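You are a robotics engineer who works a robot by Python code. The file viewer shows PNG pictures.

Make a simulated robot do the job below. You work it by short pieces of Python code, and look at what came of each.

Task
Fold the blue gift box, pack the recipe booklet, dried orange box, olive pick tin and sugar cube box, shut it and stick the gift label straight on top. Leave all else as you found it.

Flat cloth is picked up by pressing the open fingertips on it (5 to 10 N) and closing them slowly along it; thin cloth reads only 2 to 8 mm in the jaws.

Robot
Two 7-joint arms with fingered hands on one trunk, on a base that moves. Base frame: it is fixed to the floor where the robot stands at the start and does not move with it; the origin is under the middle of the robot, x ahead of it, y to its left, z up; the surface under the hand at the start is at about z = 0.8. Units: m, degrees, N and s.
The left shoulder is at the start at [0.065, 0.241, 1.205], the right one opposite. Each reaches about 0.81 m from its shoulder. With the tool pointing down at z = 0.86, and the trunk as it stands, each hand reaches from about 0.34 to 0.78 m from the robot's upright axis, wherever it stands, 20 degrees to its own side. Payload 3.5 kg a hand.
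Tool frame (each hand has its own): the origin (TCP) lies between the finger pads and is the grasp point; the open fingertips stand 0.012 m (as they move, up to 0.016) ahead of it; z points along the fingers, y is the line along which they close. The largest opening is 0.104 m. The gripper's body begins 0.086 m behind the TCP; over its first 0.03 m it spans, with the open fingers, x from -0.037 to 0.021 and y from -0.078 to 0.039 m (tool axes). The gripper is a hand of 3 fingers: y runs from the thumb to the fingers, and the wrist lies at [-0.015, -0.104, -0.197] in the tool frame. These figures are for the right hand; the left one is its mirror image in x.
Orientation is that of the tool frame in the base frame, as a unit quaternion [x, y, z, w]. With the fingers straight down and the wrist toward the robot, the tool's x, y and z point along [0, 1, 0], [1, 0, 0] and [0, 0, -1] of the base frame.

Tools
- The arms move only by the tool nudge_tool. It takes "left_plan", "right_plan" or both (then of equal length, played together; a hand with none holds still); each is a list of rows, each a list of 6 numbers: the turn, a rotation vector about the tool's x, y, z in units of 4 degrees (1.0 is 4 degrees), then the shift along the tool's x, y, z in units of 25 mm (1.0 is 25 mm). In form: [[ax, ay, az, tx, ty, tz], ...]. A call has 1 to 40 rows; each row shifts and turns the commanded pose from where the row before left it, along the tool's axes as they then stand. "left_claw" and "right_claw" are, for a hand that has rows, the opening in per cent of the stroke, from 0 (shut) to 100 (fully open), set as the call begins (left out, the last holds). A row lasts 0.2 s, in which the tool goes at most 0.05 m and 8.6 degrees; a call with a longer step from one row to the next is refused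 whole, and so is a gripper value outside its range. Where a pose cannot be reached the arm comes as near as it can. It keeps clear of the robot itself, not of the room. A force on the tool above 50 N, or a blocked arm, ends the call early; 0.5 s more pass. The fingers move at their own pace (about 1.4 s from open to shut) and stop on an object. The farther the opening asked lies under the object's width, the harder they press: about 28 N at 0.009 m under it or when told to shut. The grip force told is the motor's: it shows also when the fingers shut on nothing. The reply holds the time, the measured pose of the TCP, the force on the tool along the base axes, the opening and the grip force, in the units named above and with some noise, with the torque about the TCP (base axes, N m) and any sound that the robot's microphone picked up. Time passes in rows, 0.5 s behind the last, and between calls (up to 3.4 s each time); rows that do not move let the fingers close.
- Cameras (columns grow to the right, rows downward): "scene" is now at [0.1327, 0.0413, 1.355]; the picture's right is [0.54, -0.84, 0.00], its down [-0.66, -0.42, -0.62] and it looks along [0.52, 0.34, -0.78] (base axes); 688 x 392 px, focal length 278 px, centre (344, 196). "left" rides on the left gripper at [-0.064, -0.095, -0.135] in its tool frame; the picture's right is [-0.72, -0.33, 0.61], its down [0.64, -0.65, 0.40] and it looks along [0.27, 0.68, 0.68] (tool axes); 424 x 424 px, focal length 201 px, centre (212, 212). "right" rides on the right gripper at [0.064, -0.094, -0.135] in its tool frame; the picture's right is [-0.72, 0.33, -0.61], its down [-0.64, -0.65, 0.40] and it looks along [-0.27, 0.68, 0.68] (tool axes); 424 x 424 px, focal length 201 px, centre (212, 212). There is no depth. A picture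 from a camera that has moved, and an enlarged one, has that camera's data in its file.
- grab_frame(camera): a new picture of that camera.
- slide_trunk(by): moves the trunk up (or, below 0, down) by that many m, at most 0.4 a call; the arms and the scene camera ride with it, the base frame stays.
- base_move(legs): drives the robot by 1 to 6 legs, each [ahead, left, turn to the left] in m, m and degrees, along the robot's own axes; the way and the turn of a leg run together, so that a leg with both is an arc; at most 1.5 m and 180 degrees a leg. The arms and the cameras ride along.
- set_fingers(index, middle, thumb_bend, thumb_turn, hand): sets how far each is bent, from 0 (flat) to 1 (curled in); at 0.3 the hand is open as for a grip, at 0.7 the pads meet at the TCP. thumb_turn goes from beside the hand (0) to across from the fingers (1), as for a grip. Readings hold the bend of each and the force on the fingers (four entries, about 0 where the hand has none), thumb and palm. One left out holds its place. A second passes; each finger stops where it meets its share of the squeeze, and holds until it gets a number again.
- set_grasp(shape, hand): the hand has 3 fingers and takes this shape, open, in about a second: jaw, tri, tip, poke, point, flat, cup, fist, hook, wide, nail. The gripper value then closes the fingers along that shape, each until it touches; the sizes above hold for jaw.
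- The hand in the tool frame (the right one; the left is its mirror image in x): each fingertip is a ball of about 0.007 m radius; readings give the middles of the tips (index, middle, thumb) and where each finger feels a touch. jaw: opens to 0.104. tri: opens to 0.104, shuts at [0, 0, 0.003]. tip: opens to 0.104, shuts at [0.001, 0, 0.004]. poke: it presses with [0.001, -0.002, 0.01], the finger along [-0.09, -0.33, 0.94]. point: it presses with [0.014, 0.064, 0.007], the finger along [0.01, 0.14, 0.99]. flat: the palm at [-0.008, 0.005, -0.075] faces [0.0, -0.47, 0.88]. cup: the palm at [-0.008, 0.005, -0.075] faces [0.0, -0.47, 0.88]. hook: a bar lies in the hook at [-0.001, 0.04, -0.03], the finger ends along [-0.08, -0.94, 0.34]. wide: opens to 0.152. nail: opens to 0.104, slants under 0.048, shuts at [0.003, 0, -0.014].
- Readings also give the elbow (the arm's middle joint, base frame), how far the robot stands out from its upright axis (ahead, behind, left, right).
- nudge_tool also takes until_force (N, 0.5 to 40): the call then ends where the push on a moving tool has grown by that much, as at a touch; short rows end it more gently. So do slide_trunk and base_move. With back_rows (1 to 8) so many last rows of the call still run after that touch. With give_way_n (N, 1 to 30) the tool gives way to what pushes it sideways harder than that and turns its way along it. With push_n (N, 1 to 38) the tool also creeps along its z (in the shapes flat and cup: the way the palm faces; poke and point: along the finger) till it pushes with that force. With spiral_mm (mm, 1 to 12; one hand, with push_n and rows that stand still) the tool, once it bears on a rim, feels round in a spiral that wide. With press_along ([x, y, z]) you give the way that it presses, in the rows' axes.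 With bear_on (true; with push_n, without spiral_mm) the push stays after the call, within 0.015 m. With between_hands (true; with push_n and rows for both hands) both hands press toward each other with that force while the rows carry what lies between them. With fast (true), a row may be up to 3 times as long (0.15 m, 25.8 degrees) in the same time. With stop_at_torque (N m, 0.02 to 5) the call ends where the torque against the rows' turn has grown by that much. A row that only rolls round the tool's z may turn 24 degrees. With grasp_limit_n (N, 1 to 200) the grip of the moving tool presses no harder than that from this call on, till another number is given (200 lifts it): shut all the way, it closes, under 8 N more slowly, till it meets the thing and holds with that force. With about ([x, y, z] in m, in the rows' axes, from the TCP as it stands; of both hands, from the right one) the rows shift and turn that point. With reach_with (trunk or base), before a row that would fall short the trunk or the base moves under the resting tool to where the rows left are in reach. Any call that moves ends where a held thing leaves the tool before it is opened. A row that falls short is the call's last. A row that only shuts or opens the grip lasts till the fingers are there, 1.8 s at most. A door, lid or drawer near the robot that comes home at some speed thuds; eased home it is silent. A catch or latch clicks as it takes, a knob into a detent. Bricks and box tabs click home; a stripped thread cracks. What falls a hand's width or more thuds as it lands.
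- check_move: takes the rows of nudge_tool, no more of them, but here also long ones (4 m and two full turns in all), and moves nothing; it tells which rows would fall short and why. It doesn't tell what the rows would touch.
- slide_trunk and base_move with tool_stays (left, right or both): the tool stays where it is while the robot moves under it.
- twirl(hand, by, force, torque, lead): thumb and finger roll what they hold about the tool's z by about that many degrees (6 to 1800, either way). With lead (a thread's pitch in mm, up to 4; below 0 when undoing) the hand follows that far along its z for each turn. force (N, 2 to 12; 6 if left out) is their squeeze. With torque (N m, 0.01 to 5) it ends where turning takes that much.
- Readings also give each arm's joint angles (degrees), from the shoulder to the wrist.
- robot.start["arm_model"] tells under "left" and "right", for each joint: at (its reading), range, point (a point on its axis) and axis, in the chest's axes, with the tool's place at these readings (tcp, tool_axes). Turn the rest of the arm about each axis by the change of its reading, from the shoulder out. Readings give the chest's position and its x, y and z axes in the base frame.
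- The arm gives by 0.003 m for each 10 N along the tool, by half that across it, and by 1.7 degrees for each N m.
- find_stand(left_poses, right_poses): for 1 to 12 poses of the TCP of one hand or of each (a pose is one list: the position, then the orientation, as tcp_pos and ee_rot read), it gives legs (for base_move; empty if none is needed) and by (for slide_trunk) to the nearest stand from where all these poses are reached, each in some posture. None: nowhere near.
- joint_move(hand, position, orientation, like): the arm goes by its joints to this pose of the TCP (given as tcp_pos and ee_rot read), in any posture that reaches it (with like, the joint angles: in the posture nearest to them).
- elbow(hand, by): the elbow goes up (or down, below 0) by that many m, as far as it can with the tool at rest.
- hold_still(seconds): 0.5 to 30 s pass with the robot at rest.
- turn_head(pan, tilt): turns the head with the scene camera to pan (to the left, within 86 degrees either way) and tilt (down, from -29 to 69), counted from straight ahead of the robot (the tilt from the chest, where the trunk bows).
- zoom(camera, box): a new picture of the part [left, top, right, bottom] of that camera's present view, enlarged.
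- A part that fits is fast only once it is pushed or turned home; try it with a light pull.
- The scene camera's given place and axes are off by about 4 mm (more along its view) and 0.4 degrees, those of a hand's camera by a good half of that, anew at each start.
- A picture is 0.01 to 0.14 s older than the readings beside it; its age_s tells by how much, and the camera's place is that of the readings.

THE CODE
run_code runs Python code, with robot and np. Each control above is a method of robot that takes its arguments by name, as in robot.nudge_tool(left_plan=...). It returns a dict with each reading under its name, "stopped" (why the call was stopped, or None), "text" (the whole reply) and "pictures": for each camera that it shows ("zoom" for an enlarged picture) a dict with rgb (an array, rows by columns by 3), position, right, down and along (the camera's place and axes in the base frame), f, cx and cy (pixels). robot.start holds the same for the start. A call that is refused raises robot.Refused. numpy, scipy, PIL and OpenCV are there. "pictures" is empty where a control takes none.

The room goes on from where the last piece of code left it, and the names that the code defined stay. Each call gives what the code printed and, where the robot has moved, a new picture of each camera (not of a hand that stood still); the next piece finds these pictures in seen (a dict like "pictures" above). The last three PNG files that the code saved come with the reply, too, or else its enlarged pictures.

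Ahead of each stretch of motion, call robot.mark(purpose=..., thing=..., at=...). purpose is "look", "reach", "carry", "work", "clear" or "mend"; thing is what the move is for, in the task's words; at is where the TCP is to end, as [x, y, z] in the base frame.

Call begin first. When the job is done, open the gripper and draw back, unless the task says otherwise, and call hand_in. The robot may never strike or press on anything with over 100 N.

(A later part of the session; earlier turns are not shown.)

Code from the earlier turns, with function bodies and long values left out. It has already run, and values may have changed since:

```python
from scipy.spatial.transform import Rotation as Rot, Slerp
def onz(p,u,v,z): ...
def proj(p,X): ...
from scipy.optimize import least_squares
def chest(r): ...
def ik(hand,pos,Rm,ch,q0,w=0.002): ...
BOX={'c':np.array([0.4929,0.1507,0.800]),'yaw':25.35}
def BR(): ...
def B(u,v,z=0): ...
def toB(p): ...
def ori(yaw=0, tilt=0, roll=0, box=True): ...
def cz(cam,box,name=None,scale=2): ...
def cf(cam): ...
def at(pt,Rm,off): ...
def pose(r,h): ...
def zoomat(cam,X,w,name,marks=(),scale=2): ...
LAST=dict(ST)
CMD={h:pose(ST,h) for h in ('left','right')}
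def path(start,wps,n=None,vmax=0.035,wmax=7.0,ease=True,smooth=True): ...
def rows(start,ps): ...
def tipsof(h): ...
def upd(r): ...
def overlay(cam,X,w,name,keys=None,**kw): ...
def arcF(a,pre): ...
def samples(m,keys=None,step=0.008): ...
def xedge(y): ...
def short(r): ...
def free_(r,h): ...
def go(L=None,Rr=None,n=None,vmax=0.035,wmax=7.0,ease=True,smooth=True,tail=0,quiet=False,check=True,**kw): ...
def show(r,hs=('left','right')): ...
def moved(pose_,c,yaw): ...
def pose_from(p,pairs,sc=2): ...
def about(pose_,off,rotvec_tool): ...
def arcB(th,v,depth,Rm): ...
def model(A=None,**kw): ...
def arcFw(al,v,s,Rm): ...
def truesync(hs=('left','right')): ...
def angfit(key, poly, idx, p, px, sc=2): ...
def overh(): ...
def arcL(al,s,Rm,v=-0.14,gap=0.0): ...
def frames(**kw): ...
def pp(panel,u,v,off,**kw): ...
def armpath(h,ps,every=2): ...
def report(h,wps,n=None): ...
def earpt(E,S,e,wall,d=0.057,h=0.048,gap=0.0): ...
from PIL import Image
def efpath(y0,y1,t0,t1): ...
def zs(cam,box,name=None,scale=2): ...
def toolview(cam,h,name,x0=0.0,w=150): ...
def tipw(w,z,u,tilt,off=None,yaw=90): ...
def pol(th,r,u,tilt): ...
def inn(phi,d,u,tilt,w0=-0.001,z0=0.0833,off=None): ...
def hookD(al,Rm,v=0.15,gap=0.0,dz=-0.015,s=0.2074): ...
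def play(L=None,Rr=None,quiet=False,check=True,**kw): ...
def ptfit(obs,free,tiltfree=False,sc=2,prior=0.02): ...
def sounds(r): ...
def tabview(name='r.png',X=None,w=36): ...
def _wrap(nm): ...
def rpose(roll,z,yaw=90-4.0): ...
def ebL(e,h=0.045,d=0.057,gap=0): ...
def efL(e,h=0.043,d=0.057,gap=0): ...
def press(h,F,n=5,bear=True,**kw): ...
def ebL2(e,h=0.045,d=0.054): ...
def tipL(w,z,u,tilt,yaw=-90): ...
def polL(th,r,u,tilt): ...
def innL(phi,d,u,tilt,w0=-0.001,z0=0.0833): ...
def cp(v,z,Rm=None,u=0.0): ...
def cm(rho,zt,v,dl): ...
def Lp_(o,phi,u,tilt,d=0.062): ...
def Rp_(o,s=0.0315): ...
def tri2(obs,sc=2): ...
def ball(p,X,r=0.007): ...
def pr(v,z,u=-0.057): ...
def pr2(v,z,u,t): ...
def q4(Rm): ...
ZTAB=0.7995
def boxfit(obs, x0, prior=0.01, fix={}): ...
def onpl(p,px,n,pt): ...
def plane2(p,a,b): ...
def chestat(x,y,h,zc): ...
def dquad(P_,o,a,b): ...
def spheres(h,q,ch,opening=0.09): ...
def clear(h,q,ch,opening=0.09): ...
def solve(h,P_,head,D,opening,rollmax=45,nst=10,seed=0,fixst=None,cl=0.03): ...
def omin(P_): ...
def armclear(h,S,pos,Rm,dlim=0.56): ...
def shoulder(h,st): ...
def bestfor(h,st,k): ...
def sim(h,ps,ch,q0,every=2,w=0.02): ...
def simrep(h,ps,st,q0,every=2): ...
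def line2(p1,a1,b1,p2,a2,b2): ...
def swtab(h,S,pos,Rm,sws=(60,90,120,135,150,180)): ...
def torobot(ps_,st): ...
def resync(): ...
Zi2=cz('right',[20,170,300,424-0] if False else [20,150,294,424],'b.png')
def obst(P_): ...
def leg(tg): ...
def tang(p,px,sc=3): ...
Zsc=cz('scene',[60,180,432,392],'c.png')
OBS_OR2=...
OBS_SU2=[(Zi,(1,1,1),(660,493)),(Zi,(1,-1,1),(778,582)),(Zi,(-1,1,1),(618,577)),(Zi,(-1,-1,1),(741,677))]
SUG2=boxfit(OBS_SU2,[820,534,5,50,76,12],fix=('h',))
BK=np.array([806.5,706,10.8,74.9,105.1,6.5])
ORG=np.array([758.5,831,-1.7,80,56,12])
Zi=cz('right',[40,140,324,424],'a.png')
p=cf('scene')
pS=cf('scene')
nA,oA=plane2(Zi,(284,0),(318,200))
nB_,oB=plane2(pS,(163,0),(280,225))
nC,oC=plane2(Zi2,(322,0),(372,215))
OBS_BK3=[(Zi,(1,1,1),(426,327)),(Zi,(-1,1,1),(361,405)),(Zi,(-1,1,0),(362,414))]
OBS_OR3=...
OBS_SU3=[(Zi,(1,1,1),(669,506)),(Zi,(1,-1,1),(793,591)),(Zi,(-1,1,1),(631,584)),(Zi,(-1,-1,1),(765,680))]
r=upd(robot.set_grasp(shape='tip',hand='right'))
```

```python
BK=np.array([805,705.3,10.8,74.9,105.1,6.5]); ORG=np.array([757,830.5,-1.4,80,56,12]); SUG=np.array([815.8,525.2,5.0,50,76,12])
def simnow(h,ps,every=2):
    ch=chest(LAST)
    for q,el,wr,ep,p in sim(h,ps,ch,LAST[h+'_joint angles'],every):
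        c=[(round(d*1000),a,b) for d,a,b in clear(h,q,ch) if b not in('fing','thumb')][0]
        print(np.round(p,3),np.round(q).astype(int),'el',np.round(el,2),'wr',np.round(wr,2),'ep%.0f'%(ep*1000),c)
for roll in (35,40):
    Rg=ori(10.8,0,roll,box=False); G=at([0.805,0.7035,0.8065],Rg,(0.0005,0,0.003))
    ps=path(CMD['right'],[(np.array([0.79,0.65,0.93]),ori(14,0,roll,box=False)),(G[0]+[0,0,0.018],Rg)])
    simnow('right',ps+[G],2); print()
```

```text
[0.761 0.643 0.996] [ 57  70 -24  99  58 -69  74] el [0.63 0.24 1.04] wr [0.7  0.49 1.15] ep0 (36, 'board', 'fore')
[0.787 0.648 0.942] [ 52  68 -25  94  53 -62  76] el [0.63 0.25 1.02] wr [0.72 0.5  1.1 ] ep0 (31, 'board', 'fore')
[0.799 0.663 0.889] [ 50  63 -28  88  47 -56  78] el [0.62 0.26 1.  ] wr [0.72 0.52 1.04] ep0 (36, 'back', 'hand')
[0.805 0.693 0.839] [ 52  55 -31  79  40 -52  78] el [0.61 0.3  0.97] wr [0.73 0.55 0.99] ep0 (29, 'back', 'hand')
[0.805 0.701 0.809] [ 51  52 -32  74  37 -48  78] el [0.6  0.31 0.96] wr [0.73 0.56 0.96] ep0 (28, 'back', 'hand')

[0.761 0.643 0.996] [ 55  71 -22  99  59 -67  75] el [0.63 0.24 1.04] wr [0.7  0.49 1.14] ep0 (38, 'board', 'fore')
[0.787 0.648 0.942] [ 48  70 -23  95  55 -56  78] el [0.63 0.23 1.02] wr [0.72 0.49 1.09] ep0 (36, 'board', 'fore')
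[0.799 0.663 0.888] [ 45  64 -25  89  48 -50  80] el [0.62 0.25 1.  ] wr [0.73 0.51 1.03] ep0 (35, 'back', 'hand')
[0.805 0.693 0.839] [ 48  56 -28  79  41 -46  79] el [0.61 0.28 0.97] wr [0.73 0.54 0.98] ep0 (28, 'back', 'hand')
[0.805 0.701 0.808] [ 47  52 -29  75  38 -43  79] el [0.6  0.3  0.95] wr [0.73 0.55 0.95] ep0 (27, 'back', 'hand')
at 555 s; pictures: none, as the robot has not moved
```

```python
Rg=ori(10.8,0,36,box=False); G=at([0.805,0.7035,0.8065],Rg,(0.0005,0,0.003))
robot.mark(purpose='reach',thing='recipe booklet',at=G[0].tolist())
ps=path(CMD['right'],[(np.array([0.79,0.645,0.94]),ori(14,0,37,box=False)),(G[0]+[0,0,0.018],Rg)])
r=play(None,ps,right_claw=86)
def wtips(h='right'): return np.round(np.array(tipsof(h)),4)
print(wtips(),r['right_elbow'],r['right_fingertips'],r['chest position'])
print([(round(d*1000),a,b) for d,a,b in clear('right',r['right_joint angles'],chest(r))[:6]])
def outline(x,top=True):
    c,s=np.cos(np.radians(x[2])),np.sin(np.radians(x[2]))
    return np.array([[x[0]+c*a*x[3]/2-s*b*x[4]/2,x[1]+s*a*x[3]/2+c*b*x[4]/2,ZTAB*1000+(x[5] if top else 0)] for a,b in((1,1),(1,-1),(-1,-1),(-1,1),(1,1))])/1000
T_=wtips(); Zi=zoomat('right',G[0],260,'a.png',[outline(BK),outline(ORG),T_[0],T_[2],np.r_[T_[0][:2],ZTAB],np.r_[T_[2][:2],ZTAB]])
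```

```text
t 557.4 stopped: 
  right B [317.2 818.5  24.9] err [-1.5 -0.1 -1.7] 0.4deg F(B) [ 0.49  0.61 -0.3 ] w 0.0901 g 0.1 ff [0.1, 0.1, 0.1, 0.0, 0.0, 0.0] q [51, 52, -29, 76, 38, -50, 76]
[[0.8536 0.7137 0.8219]
 [0.8073 0.6662 0.8576]
 [0.7528 0.6939 0.8221]] [0.6048, 0.2994, 0.9597] [[0.0005, 0.0512, 0.0038], [-0.0092, -0.0036, -0.0471], [0.0003, -0.0515, 0.004]] [0.1135, 0.3737, 1.106]
[(1, 'back', 'fing'), (28, 'back', 'hand'), (42, 'board', 'fore'), (43, 'board', 'fore'), (48, 'board', 'fore'), (52, 'board', 'fore')]
at 557 s; pictures: scene, right, a.png
```

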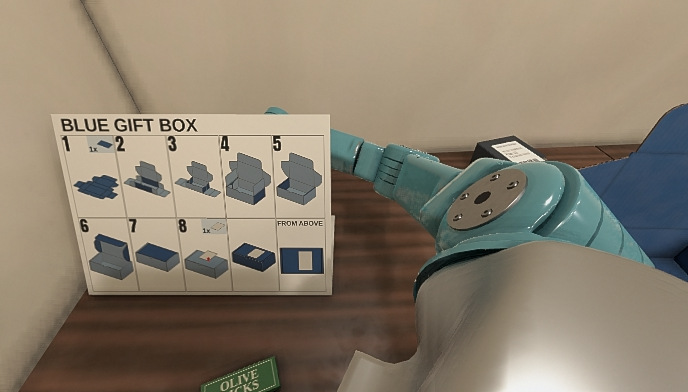

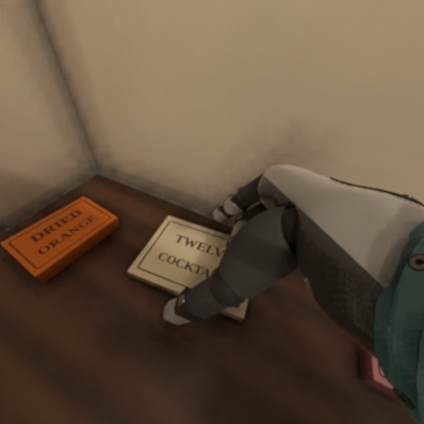

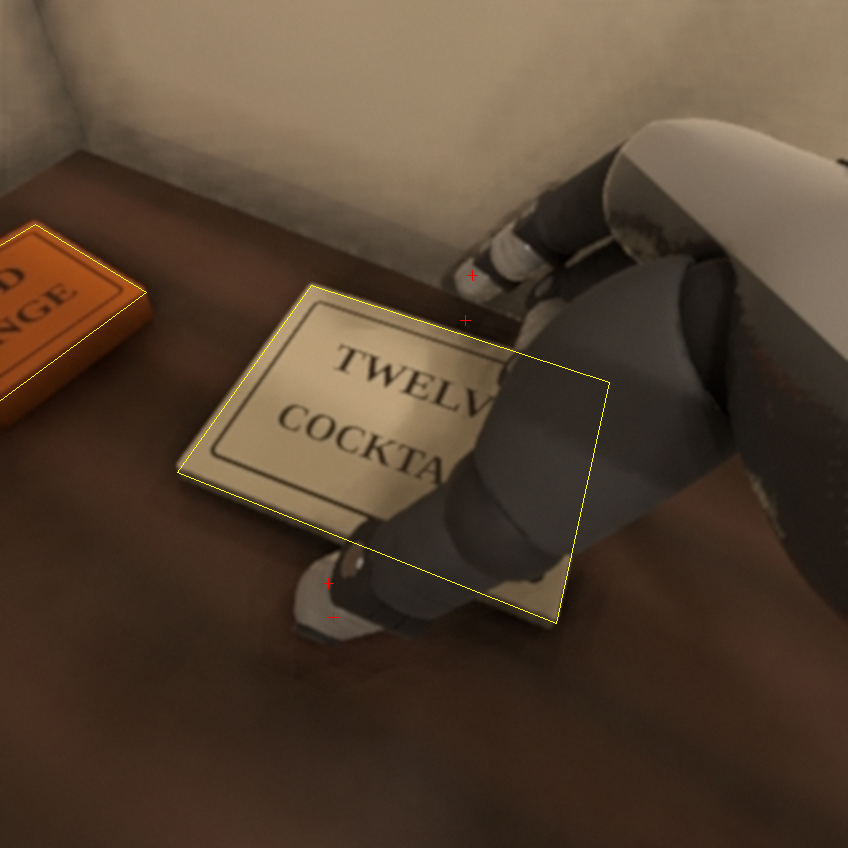

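```python
p0,R_=CMD['right']
r=play(None,[(p0+[0.001,0,-d],R_) for d in (0.005,0.010,0.013,0.0155,0.018)],until_force=2.0)
print(wtips(),r['right_ft_force'],r.get('right_touch'))
```

```text
t 559.1 stopped: stopped in row 5 (right hand): the force on the tool changed by as much as was asked; the 
  right B [318.9 817.3  10.1] err [-0.8 -1.3  1.5] 0.4deg F(B) [ 0.31 -0.9   0.6 ] w 0.0905 g 0.1 ff [0.0, 0.0, 0.1, 0.0, 0.7, 0.0] q [50, 51, -29, 74, 38, -48, 76]
[[0.8553 0.7125 0.8071]
 [0.809  0.665  0.8428]
 [0.7532 0.692  0.8081]] [0.3, -0.9, 0.6] [None, None, [-0.0046, -0.0588, 0.0109]]
at 559 s; pictures: scene, right
```

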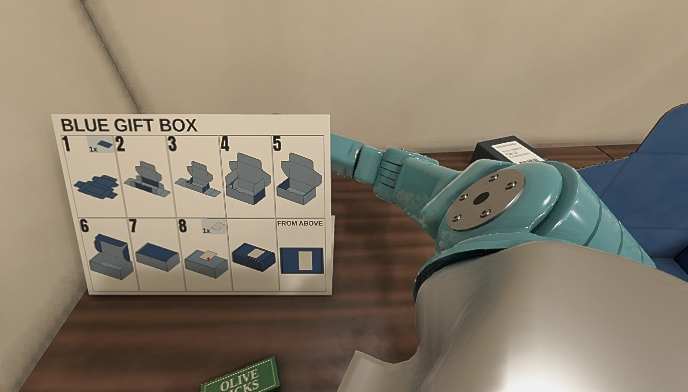

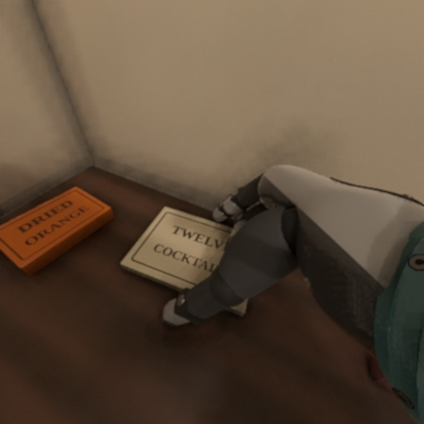

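```python
truesync(('right',))
dn=CMD['right'][1].T@np.array([0,0,-1.])
r=upd(robot.nudge_tool(right_plan=[[0.]*6]*3,right_claw=55,grasp_limit_n=10,push_n=1.5,press_along=[float(x) for x in dn]))
truesync(('right',)); show(r,['right']); print(wtips(),r['right_fingertips'],r.get('right_touch'))
T_=wtips(); Zi=zoomat('right',G[0],260,'a.png',[outline(BK),T_[0],T_[2]])
```

```text
t 560.4 stopped: 
  right B [317.2 818.3  12. ] err [-2.  -0.2  1.8] 0.3deg Fmean(B) [0.21 0.18 2.09] w 0.0696 g 10.4 ff [9.5, 0.1, 0.1, 0.0, 8.5, 0.1] q [50, 51, -29, 74, 37, -48, 76]
[[0.8429 0.7118 0.8094]
 [0.8082 0.6631 0.8488]
 [0.7612 0.6954 0.811 ]] [[0.0009, 0.0403, 0.0037], [-0.0092, -0.0033, -0.0522], [0.0015, -0.043, 0.0025]] [[-0.0004, 0.0368, 0.0054], None, [0.0003, -0.0369, 0.0043]]
at 560 s; pictures: scene, right, a.png
```

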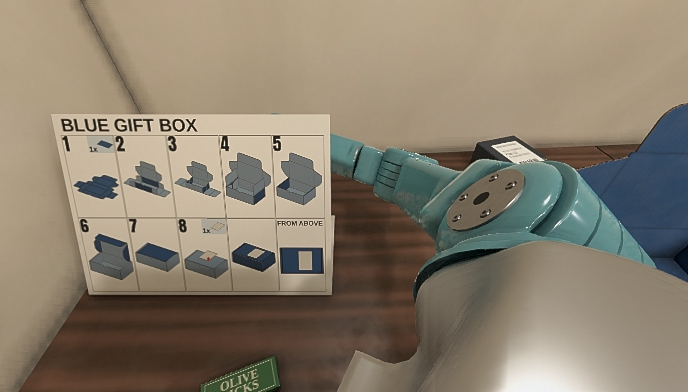

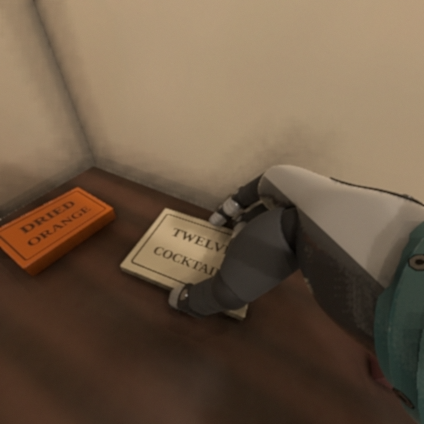

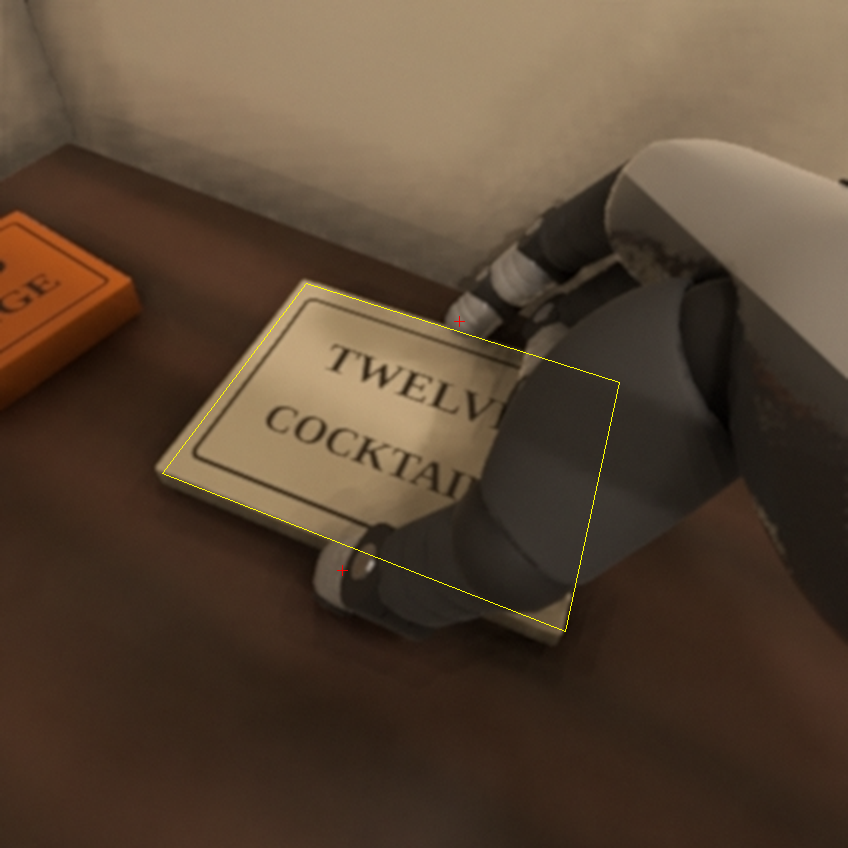

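```python
robot.mark(purpose='carry',thing='recipe booklet',at=B(0.008,-0.035,0.012).tolist())
p0,R_=CMD['right']
r=play(None,[(p0+[-0.1*d,-0.3*d*d/0.03,d],R_) for d in (0.004,0.010,0.019,0.03)])
print(wtips(),r['right_fingertips'],r.get('right_touch'),r['right_ft_force'])
def inhand(h,x,p_then):  # outline of an item carried from pose p_then to the present pose
    p,Rm=pose(LAST,h); return (outline(x)-p_then[0])@p_then[1]@Rm.T+p
Zi=zoomat('right',pose(LAST,'right')[0],260,'a.png',[inhand('right',BK,(p0+[-.0005,0,0.0018],R_))])
```

```text
t 561.6 stopped: 
  right B [316.2 808.2  40.4] err [-0.  -1.3  0.2] 0.2deg F(B) [ 0.09  0.7  -1.6 ] w 0.0605 g 10.4 ff [8.1, 0.0, 0.0, 0.1, 8.8, 0.0] q [49, 54, -27, 80, 39, -52, 77]
[[0.8373 0.7005 0.8374]
 [0.8076 0.6507 0.8823]
 [0.7654 0.6854 0.8382]] [[0.0005, 0.0357, 0.004], [-0.0083, -0.003, -0.0577], [0.0, -0.0378, 0.0028]] [[-0.0001, 0.0312, 0.0051], None, [-0.0069, -0.0411, 0.0105]] [0.1, 0.7, -1.6]
at 562 s; pictures: scene, right, a.png
```

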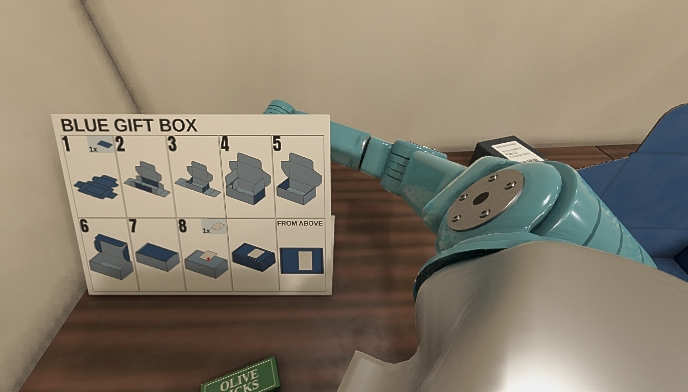

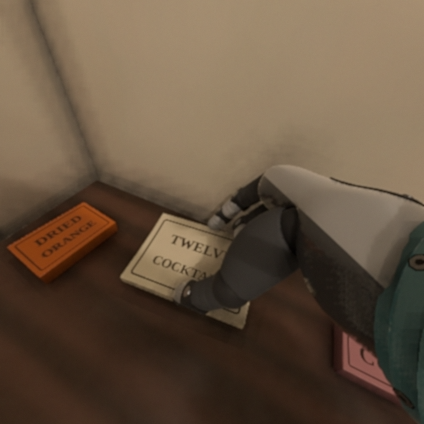

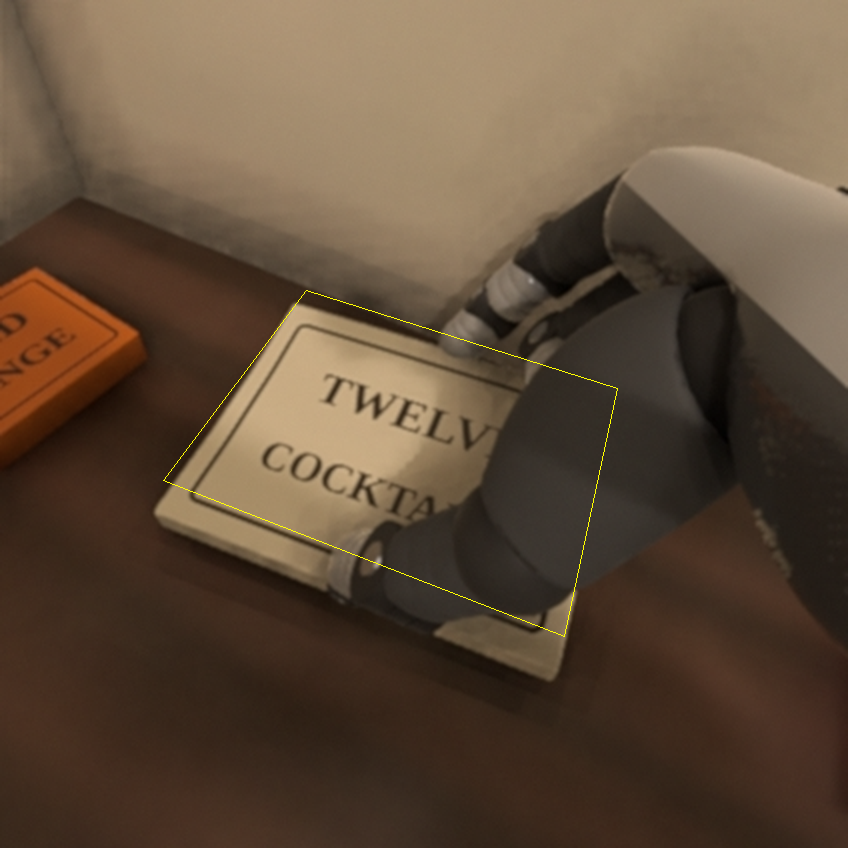

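```python
Za=cz('right',[150,180,290,320],'a.png')
r=upd(robot.hold_still(seconds=1.0)); print(r['right_fingertips'],r.get('right_touch'),r['right_mean force'],r['right_finger forces'],r['right_gripper_width'])
Zb2=cz('right',[150,180,290,320],'b.png')
```

```text
[[0.0005, 0.0357, 0.004], [-0.0088, -0.0021, -0.0577], [0.0, -0.0378, 0.0028]] [[-0.0011, 0.0309, 0.0052], None, [-0.0047, -0.041, 0.011]] [-0.05, -0.1, -0.74] [8.2, 0.0, 0.2, 0.0, 8.8, 0.0] 0.0598
at 563 s; pictures: scene, a.png, b.png
```

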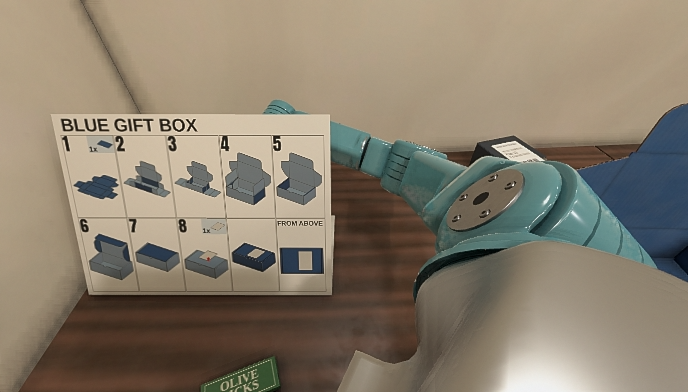

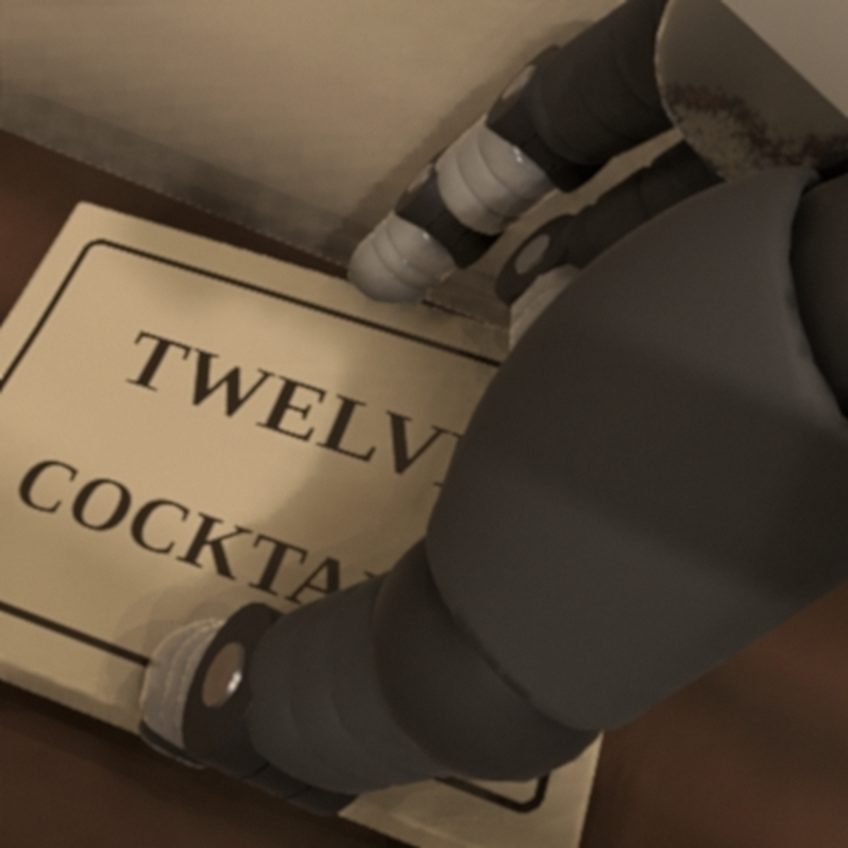

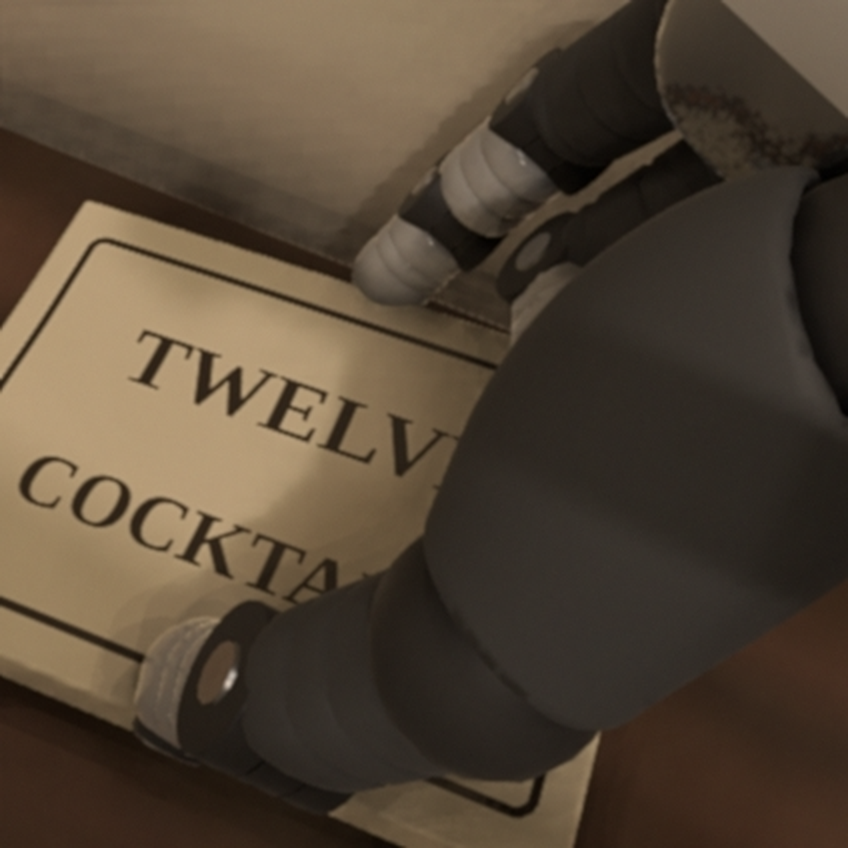

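```python
p0,R_=CMD['right']
ps=path(CMD['right'],[(np.array([0.795,0.65,0.875]),R_),(np.array([0.785,0.59,0.90]),R_)],vmax=0.025)
simnow('right',ps,3)
r=play(None,ps); print(r['right_elbow'],r['right_gripper_width'])
q=np.array(r['right_joint angles']); P_,R_=pose(r,'right'); st=r['robot x, y, heading']
for dz in (0,0.045,0.09,0.135,0.18):
    ch=chestat(st[0],st[1],st[2],1.106+dz); q,ep,er,pts=ik('right',P_+[0,0,dz],R_,ch,q,w=0.02); print(dz,np.round(pts[3],2),[(round(d*1000),a,b) for d,a,b in clear('right',q,ch) if b not in('fing','thumb')][0])
```

```text
[0.802 0.685 0.847] [ 49  55 -27  82  40 -54  78] el [0.61 0.29 0.97] wr [0.72 0.54 1.  ] ep0 (33, 'back', 'hand')
[0.793 0.636 0.882] [ 40  68 -22  94  46 -55  83] el [0.62 0.23 1.  ] wr [0.72 0.49 1.03] ep0 (40, 'board', 'fore')
[0.785 0.59  0.9  ] [ 30  85 -23 103  53 -45  93] el [0.62 0.18 1.07] wr [0.71 0.44 1.05] ep0 (42, 'board', 'wrist')
t 564.4 stopped: 
  right B [300.  708.1 100.5] err [0.6 1.1 0.5] 0.4deg F(B) [ 0.6   0.01 -0.7 ] w 0.0588 g 7.4 ff [8.0, 0.0, 0.1, 0.0, 8.3, 0.0] q [24, 83, -15, 103, 52, -46, 92]
[0.6228, 0.18, 1.0659] 0.0588
0 [0.61 0.18 1.06] (42, 'board', 'fore')
0.045 [0.61 0.18 1.09] (44, 'board', 'fore')
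0.09 [0.61 0.19 1.12] (58, 'back', 'hand')
0.135 [0.6  0.19 1.15] (58, 'back', 'hand')
0.18 [0.6  0.19 1.19] (58, 'back', 'hand')
at 564 s; pictures: scene, right
```

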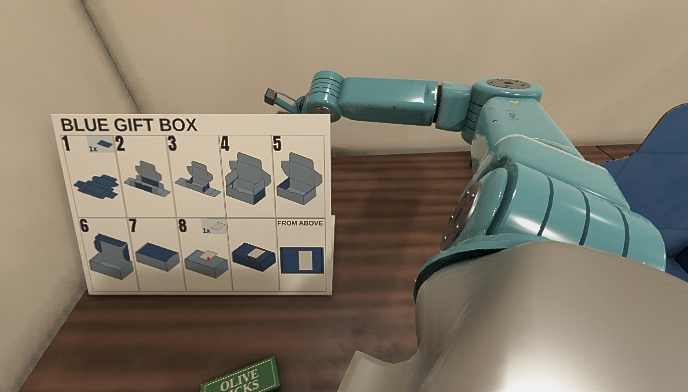

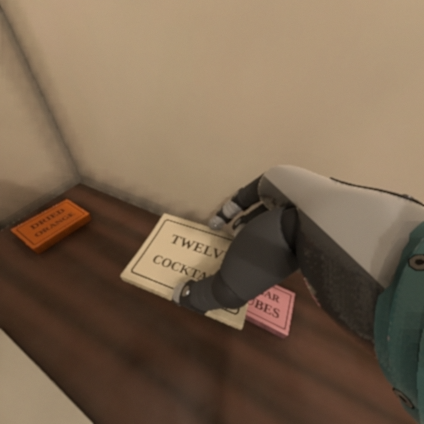

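```python
r=upd(robot.slide_trunk(by=0.18)); print(r['stopped'],r['right_tcp_pos'],r['right_elbow'],r['right_joint angles'],r['right_finger forces'],r['right_gripper_width'],r['chest position']); resync()
BOX['c'][:2]=[0.476,-0.121]
ABOVE=(B(0.004,-0.048,0.17),ori(-90,0,27))
W_=[(np.array([0.74,0.33,1.14]),ori(-15,0,34,box=False)),(np.array([0.63,0.03,1.165]),ori(-55,0,30,box=False)),(B(0.01,-0.04,0.32),ori(-85,0,27)),ABOVE]
ps=path(CMD['right'],W_,vmax=0.04); print(len(ps))
ps2=ps+path(ABOVE,[(B(0.008,-0.052,0.015),ori(-90,0,27))])
print(robot.check_move(right_plan=rows(CMD['right'],ps2))['text'])
simnow('right',ps2,3)
```

```text
None [0.7855, 0.5908, 1.0802] [0.5895, 0.2037, 1.1578] [31.1, 60.0, -10.4, 90.4, 45.0, -61.3, 72.1] [5.5, 0.0, 0.0, 0.0, 5.8, 0.1] 0.06 [0.0909, 0.3248, 1.2836]
30
every row is in reach
right fingertips at the last pose, as now bent (base frame): [[0.482, -0.209, 0.814], [0.447, -0.171, 0.865], [0.484, -0.135, 0.815]]
[0.784 0.576 1.085] [ 28  63  -8  94  45 -62  75] el [0.59 0.19 1.16] wr [0.7  0.43 1.24] ep0 (62, 'back', 'hand')
[0.771 0.481 1.111] [  2  58  26 112  41 -78  77] el [0.56 0.13 1.13] wr [0.67 0.35 1.26] ep0 (93, 'back', 'hand')
[0.752 0.382 1.132] [-12  50  51 126  40 -91  76] el [0.52 0.09 1.11] wr [0.63 0.28 1.29] ep0 (132, 'back', 'hand')
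[0.728 0.283 1.146] [-24  43  71 135  42 -99  77] el [0.47 0.05 1.1 ] wr [0.59 0.21 1.3 ] ep0 (175, 'back', 'hand')
[0.696 0.183 1.156] [ -36   34   91  141   47 -104   79] el [0.42 0.01 1.11] wr [0.54 0.14 1.32] ep0 (225, 'back', 'hand')
[0.657 0.087 1.164] [ -45   23  107  142   52 -104   79] el [ 0.35 -0.02  1.12] wr [0.5  0.08 1.33] ep0 (281, 'back', 'hand')
[ 0.608 -0.006  1.164] [ -50   11  117  139   54 -102   75] el [ 0.28 -0.02  1.12] wr [0.46 0.03 1.33] ep0 (344, 'back', 'hand')
[ 0.531 -0.107  1.148] [-50  -3 126 132  54 -97  66] el [0.21 0.   1.12] wr [ 0.4  -0.04  1.32] ep0 (358, 'board', 'upper')
[ 0.485 -0.161  1.119] [-46  -8 127 128  44 -95  65] el [0.19 0.03 1.1 ] wr [ 0.37 -0.06  1.29] ep0 (358, 'board', 'upper')
[ 0.48  -0.168  1.028] [-32 -13 122 126  31 -84  59] el [0.19 0.09 1.05] wr [ 0.38 -0.07  1.2 ] ep0 (358, 'board', 'upper')
[ 0.48  -0.169  0.958] [-21 -14 121 120  22 -74  53] el [0.21 0.13 1.02] wr [ 0.38 -0.06  1.13] ep0 (358, 'board', 'upper')
[ 0.482 -0.171  0.879] [-13 -14 121 108  18 -61  47] el [0.23 0.16 1.  ] wr [ 0.38 -0.07  1.05] ep0 (346, 'board', 'upper')
[ 0.483 -0.173  0.815] [-10 -12 121  97  17 -49  43] el [0.24 0.17 1.  ] wr [ 0.38 -0.07  0.98] ep0 (328, 'board', 'upper')
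at 567 s; pictures: scene, right, left
```

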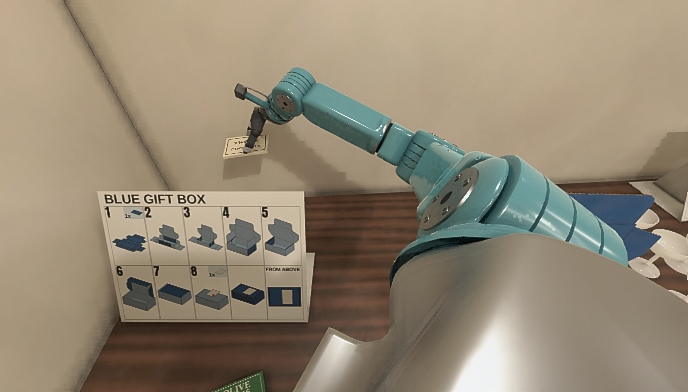

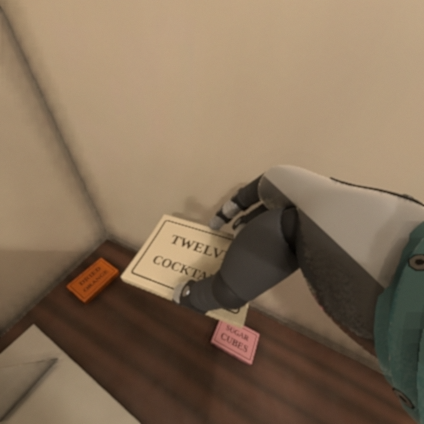

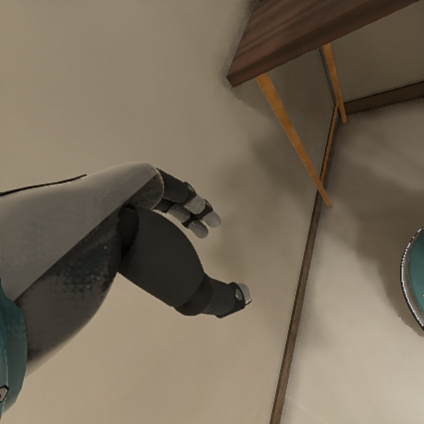

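```python
W_=[(np.array([0.76,0.32,1.14]),ori(-15,0,34,box=False)),(np.array([0.66,0.0,1.165]),ori(-55,0,30,box=False)),(B(0.012,-0.045,0.325),ori(-85,0,27)),ABOVE]
ps=path(CMD['right'],W_,vmax=0.04)
r=play(None,ps,right_claw=42,grasp_limit_n=10); print(r['right_elbow'],r['right_fingertips'],r.get('right_touch'))
Zt=overlay('right',B(0,-0.03,0.04),424,'a.png',keys=('base','F','Bk','lid','dR','oL','oR'))
```

```text
t 573.9 stopped: 
  right B [  0.4 -48.2 172.1] err [-3.6 -0.2  2.1] 0.4deg F(B) [ 0.31 -0.5  -0.1 ] w 0.0595 g 10.0 ff [8.6, 0.0, 0.0, 0.0, 8.7, 0.0] q [-6, -1, 137, 121, 16, -83, 33]
[0.2901, 0.1614, 0.9927] [[0.0, 0.0348, 0.0036], [-0.0088, -0.0021, -0.0577], [-0.0008, -0.0377, 0.0034]] [[-0.001, 0.0312, 0.0052], None, [-0.0048, -0.0407, 0.0114]]
at 574 s; pictures: scene, right, a.png
```

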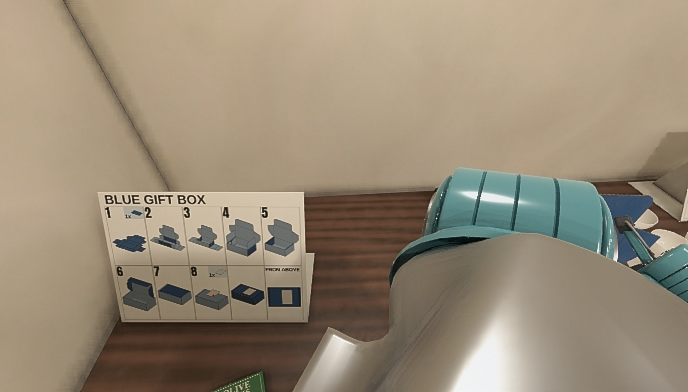

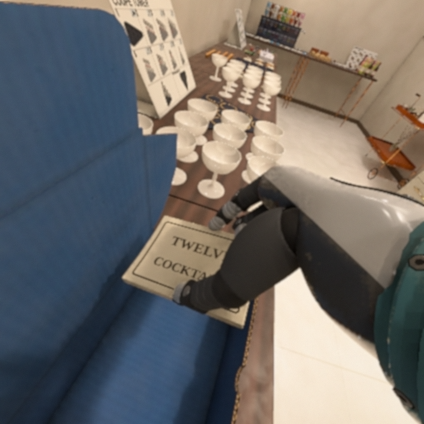

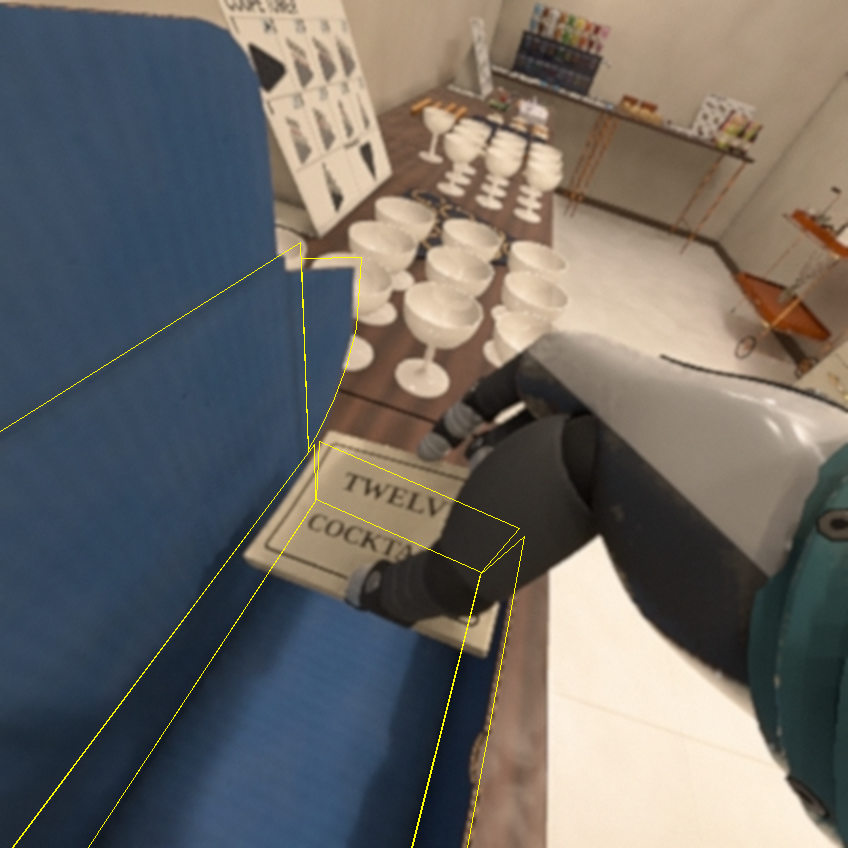

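```python
Zt=cz('right',[0,0,424,424],'a.png'); Zt2=cz('right',[100,90,220,210],'b.png'); Zt3=cz('right',[100,200,324,424],'c.png')
```

```text
at 574 s; pictures: a.png, b.png, c.png
```

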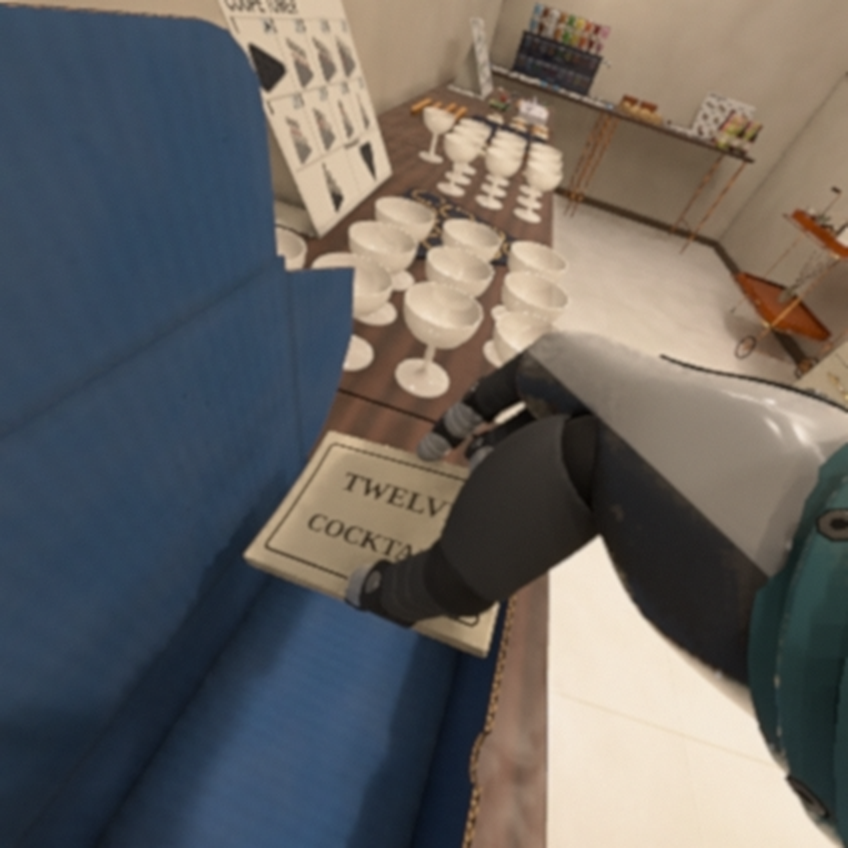

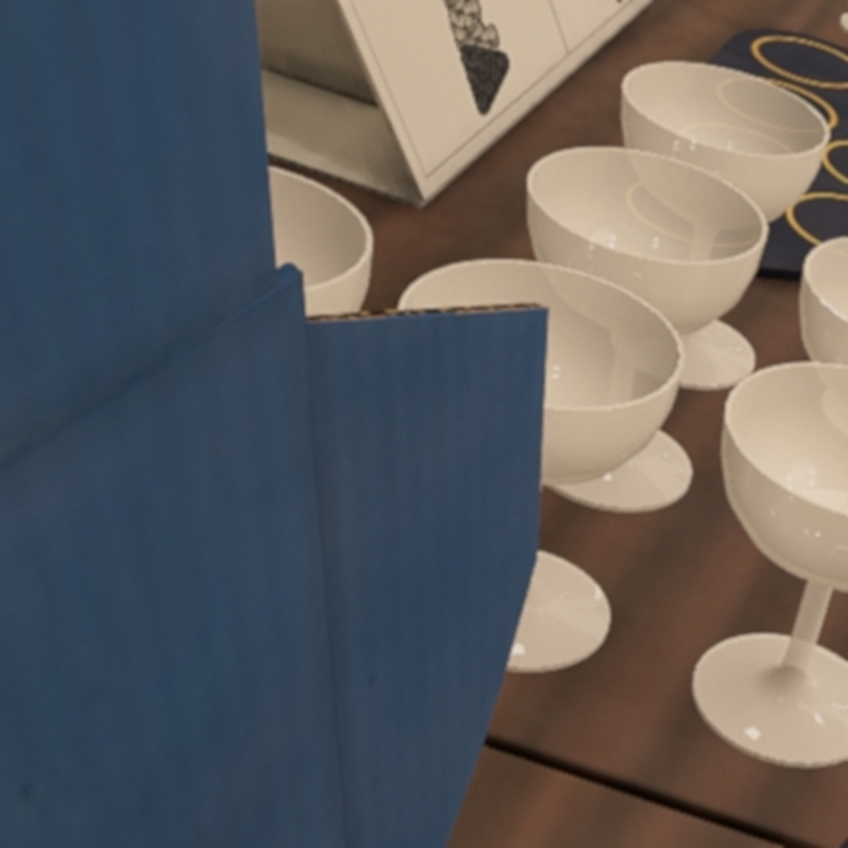

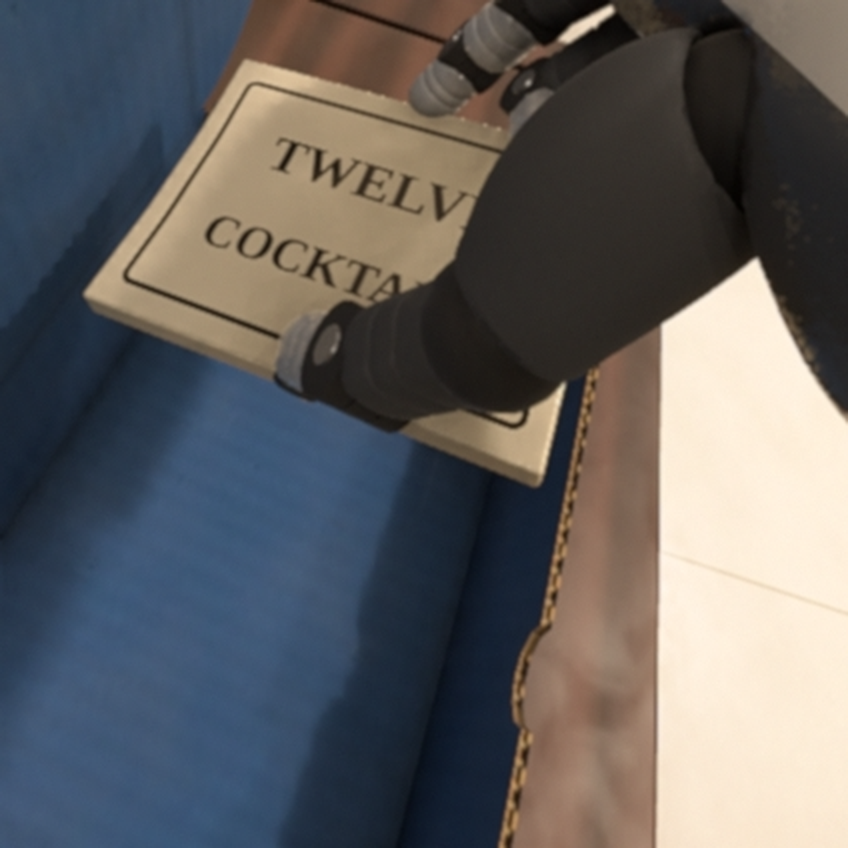

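```python
ptfit([(Zt2,'dR',.275,-.178,0,(545,306)),(Zt2,'dR',.222,-.178,0,(536,555)),(Zt2,'lid',.3085,-.1083,0,(296,268)),(Zt3,'F',-.156,-.0125,0,(547,626)),(Zt3,'F',-.156,.0125,0,(526,731))],['x','y'])
def heldfit(obs,dims,X0,R0_,prior=0.3):
    def pts(x,S_): return X0+x[:3]/1000+(Rot.from_rotvec(np.radians(x[3:])).as_matrix()@R0_@(np.array(S_)*np.array(dims)/2).T).T
    f=lambda x: np.r_[np.concatenate([proj(p,pts(x,s))*2-np.array(px) for p,s,px in obs]),x*prior]
    s=least_squares(f,np.zeros(6)); print(np.round(s.x,1),np.round(s.fun[:2*len(obs)]).astype(int).tolist())
    return pts(s.x,[(1,1,-1),(1,-1,-1),(-1,-1,-1),(-1,1,-1)])
P_,R_=pose(LAST,'right'); Rb0=Rot.from_euler('z',-90+BOX['yaw'],degrees=True)*Rot.from_euler('x',-9,degrees=True)
cb=heldfit([(Zt3,(1,1,1),(244,59)),(Zt3,(-1,1,1),(83,294)),(Zt3,(-1,-1,1),(543,477)),(Zt3,(-1,1,-1),(93,311)),(Zt3,(-1,-1,-1),(535,488))],(0.075,0.105,0.0065),P_+[0,0.004,-0.008],Rb0.as_matrix())
print('bottom corners rel TCP (box axes)',np.round((cb-P_)@BR()*1000,1)); print('TCP',np.round(toB(P_)*1000,1))
```

```text
{'x': 475.8, 'y': -107.9} res [-4, -3, -10, 3, 3, -11, 2, -1, 2, 13]
[  0.3   2.2 -10.1  -3.5  -0.    0.6] [1, 0, 0, 3, -1, 1, -2, -2, 1, -2]
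bottom corners rel TCP (box axes) [[ 52.  -31.4 -27.1]
 [-51.8 -31.4 -10.8]
 [-52.5  43.5 -15.4]
 [ 51.2  43.5 -31.7]]
TCP [  0.7 -61.3 172.1]
at 574 s; pictures: none, as the robot has not moved
```

```python
BOX['c'][:2]=[0.476,-0.110]
Rp=ori(-90,0,27)
ps=path(CMD['right'],[(B(0.008,-0.049,0.11),Rp),(B(0.010,-0.049,0.040),Rp)],vmax=0.03)
r=play(None,ps)
r=play(None,[(B(0.010,-0.049,z_),Rp) for z_ in (0.035,0.030,0.025,0.020,0.016,0.013)],until_force=2.5)
print(r['right_fingertips'],r.get('right_touch'),r['right_ft_force'])
Zt=overlay('right',B(0,-0.03,0.02),424,'a.png',keys=('base','F','Bk','oR'))
```

```text
t 575.8 stopped: 
  right B [  7.4 -48.7  42.7] err [-2.6  0.3  2.7] 0.4deg F(B) [ 0.41 -0.8  -0.1 ] w 0.0595 g 10.4 ff [8.5, 0.0, 0.0, 0.1, 8.5, 0.0] q [6, -2, 140, 104, 14, -59, 21]
t 577.5 stopped: stopped in row 6 (right hand): the force on the tool changed by as much as was asked; the 
  right B [  7.4 -50.6  22.1] err [-2.6 -1.6  9.1] 0.4deg F(B) [ 0.4  0.  -1.2] w 0.0595 g 10.5 ff [8.8, 0.0, 0.0, 0.1, 9.7, 0.0] q [6, -2, 140, 100, 15, -55, 20]
[[0.0, 0.0348, 0.0036], [-0.0088, -0.0021, -0.0577], [0.0014, -0.0379, 0.0021]] [[0.001, 0.031, 0.0048], None, [-0.0044, -0.041, 0.0112]] [0.4, 0.0, -1.2]
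at 577 s; pictures: scene, right, a.png
```

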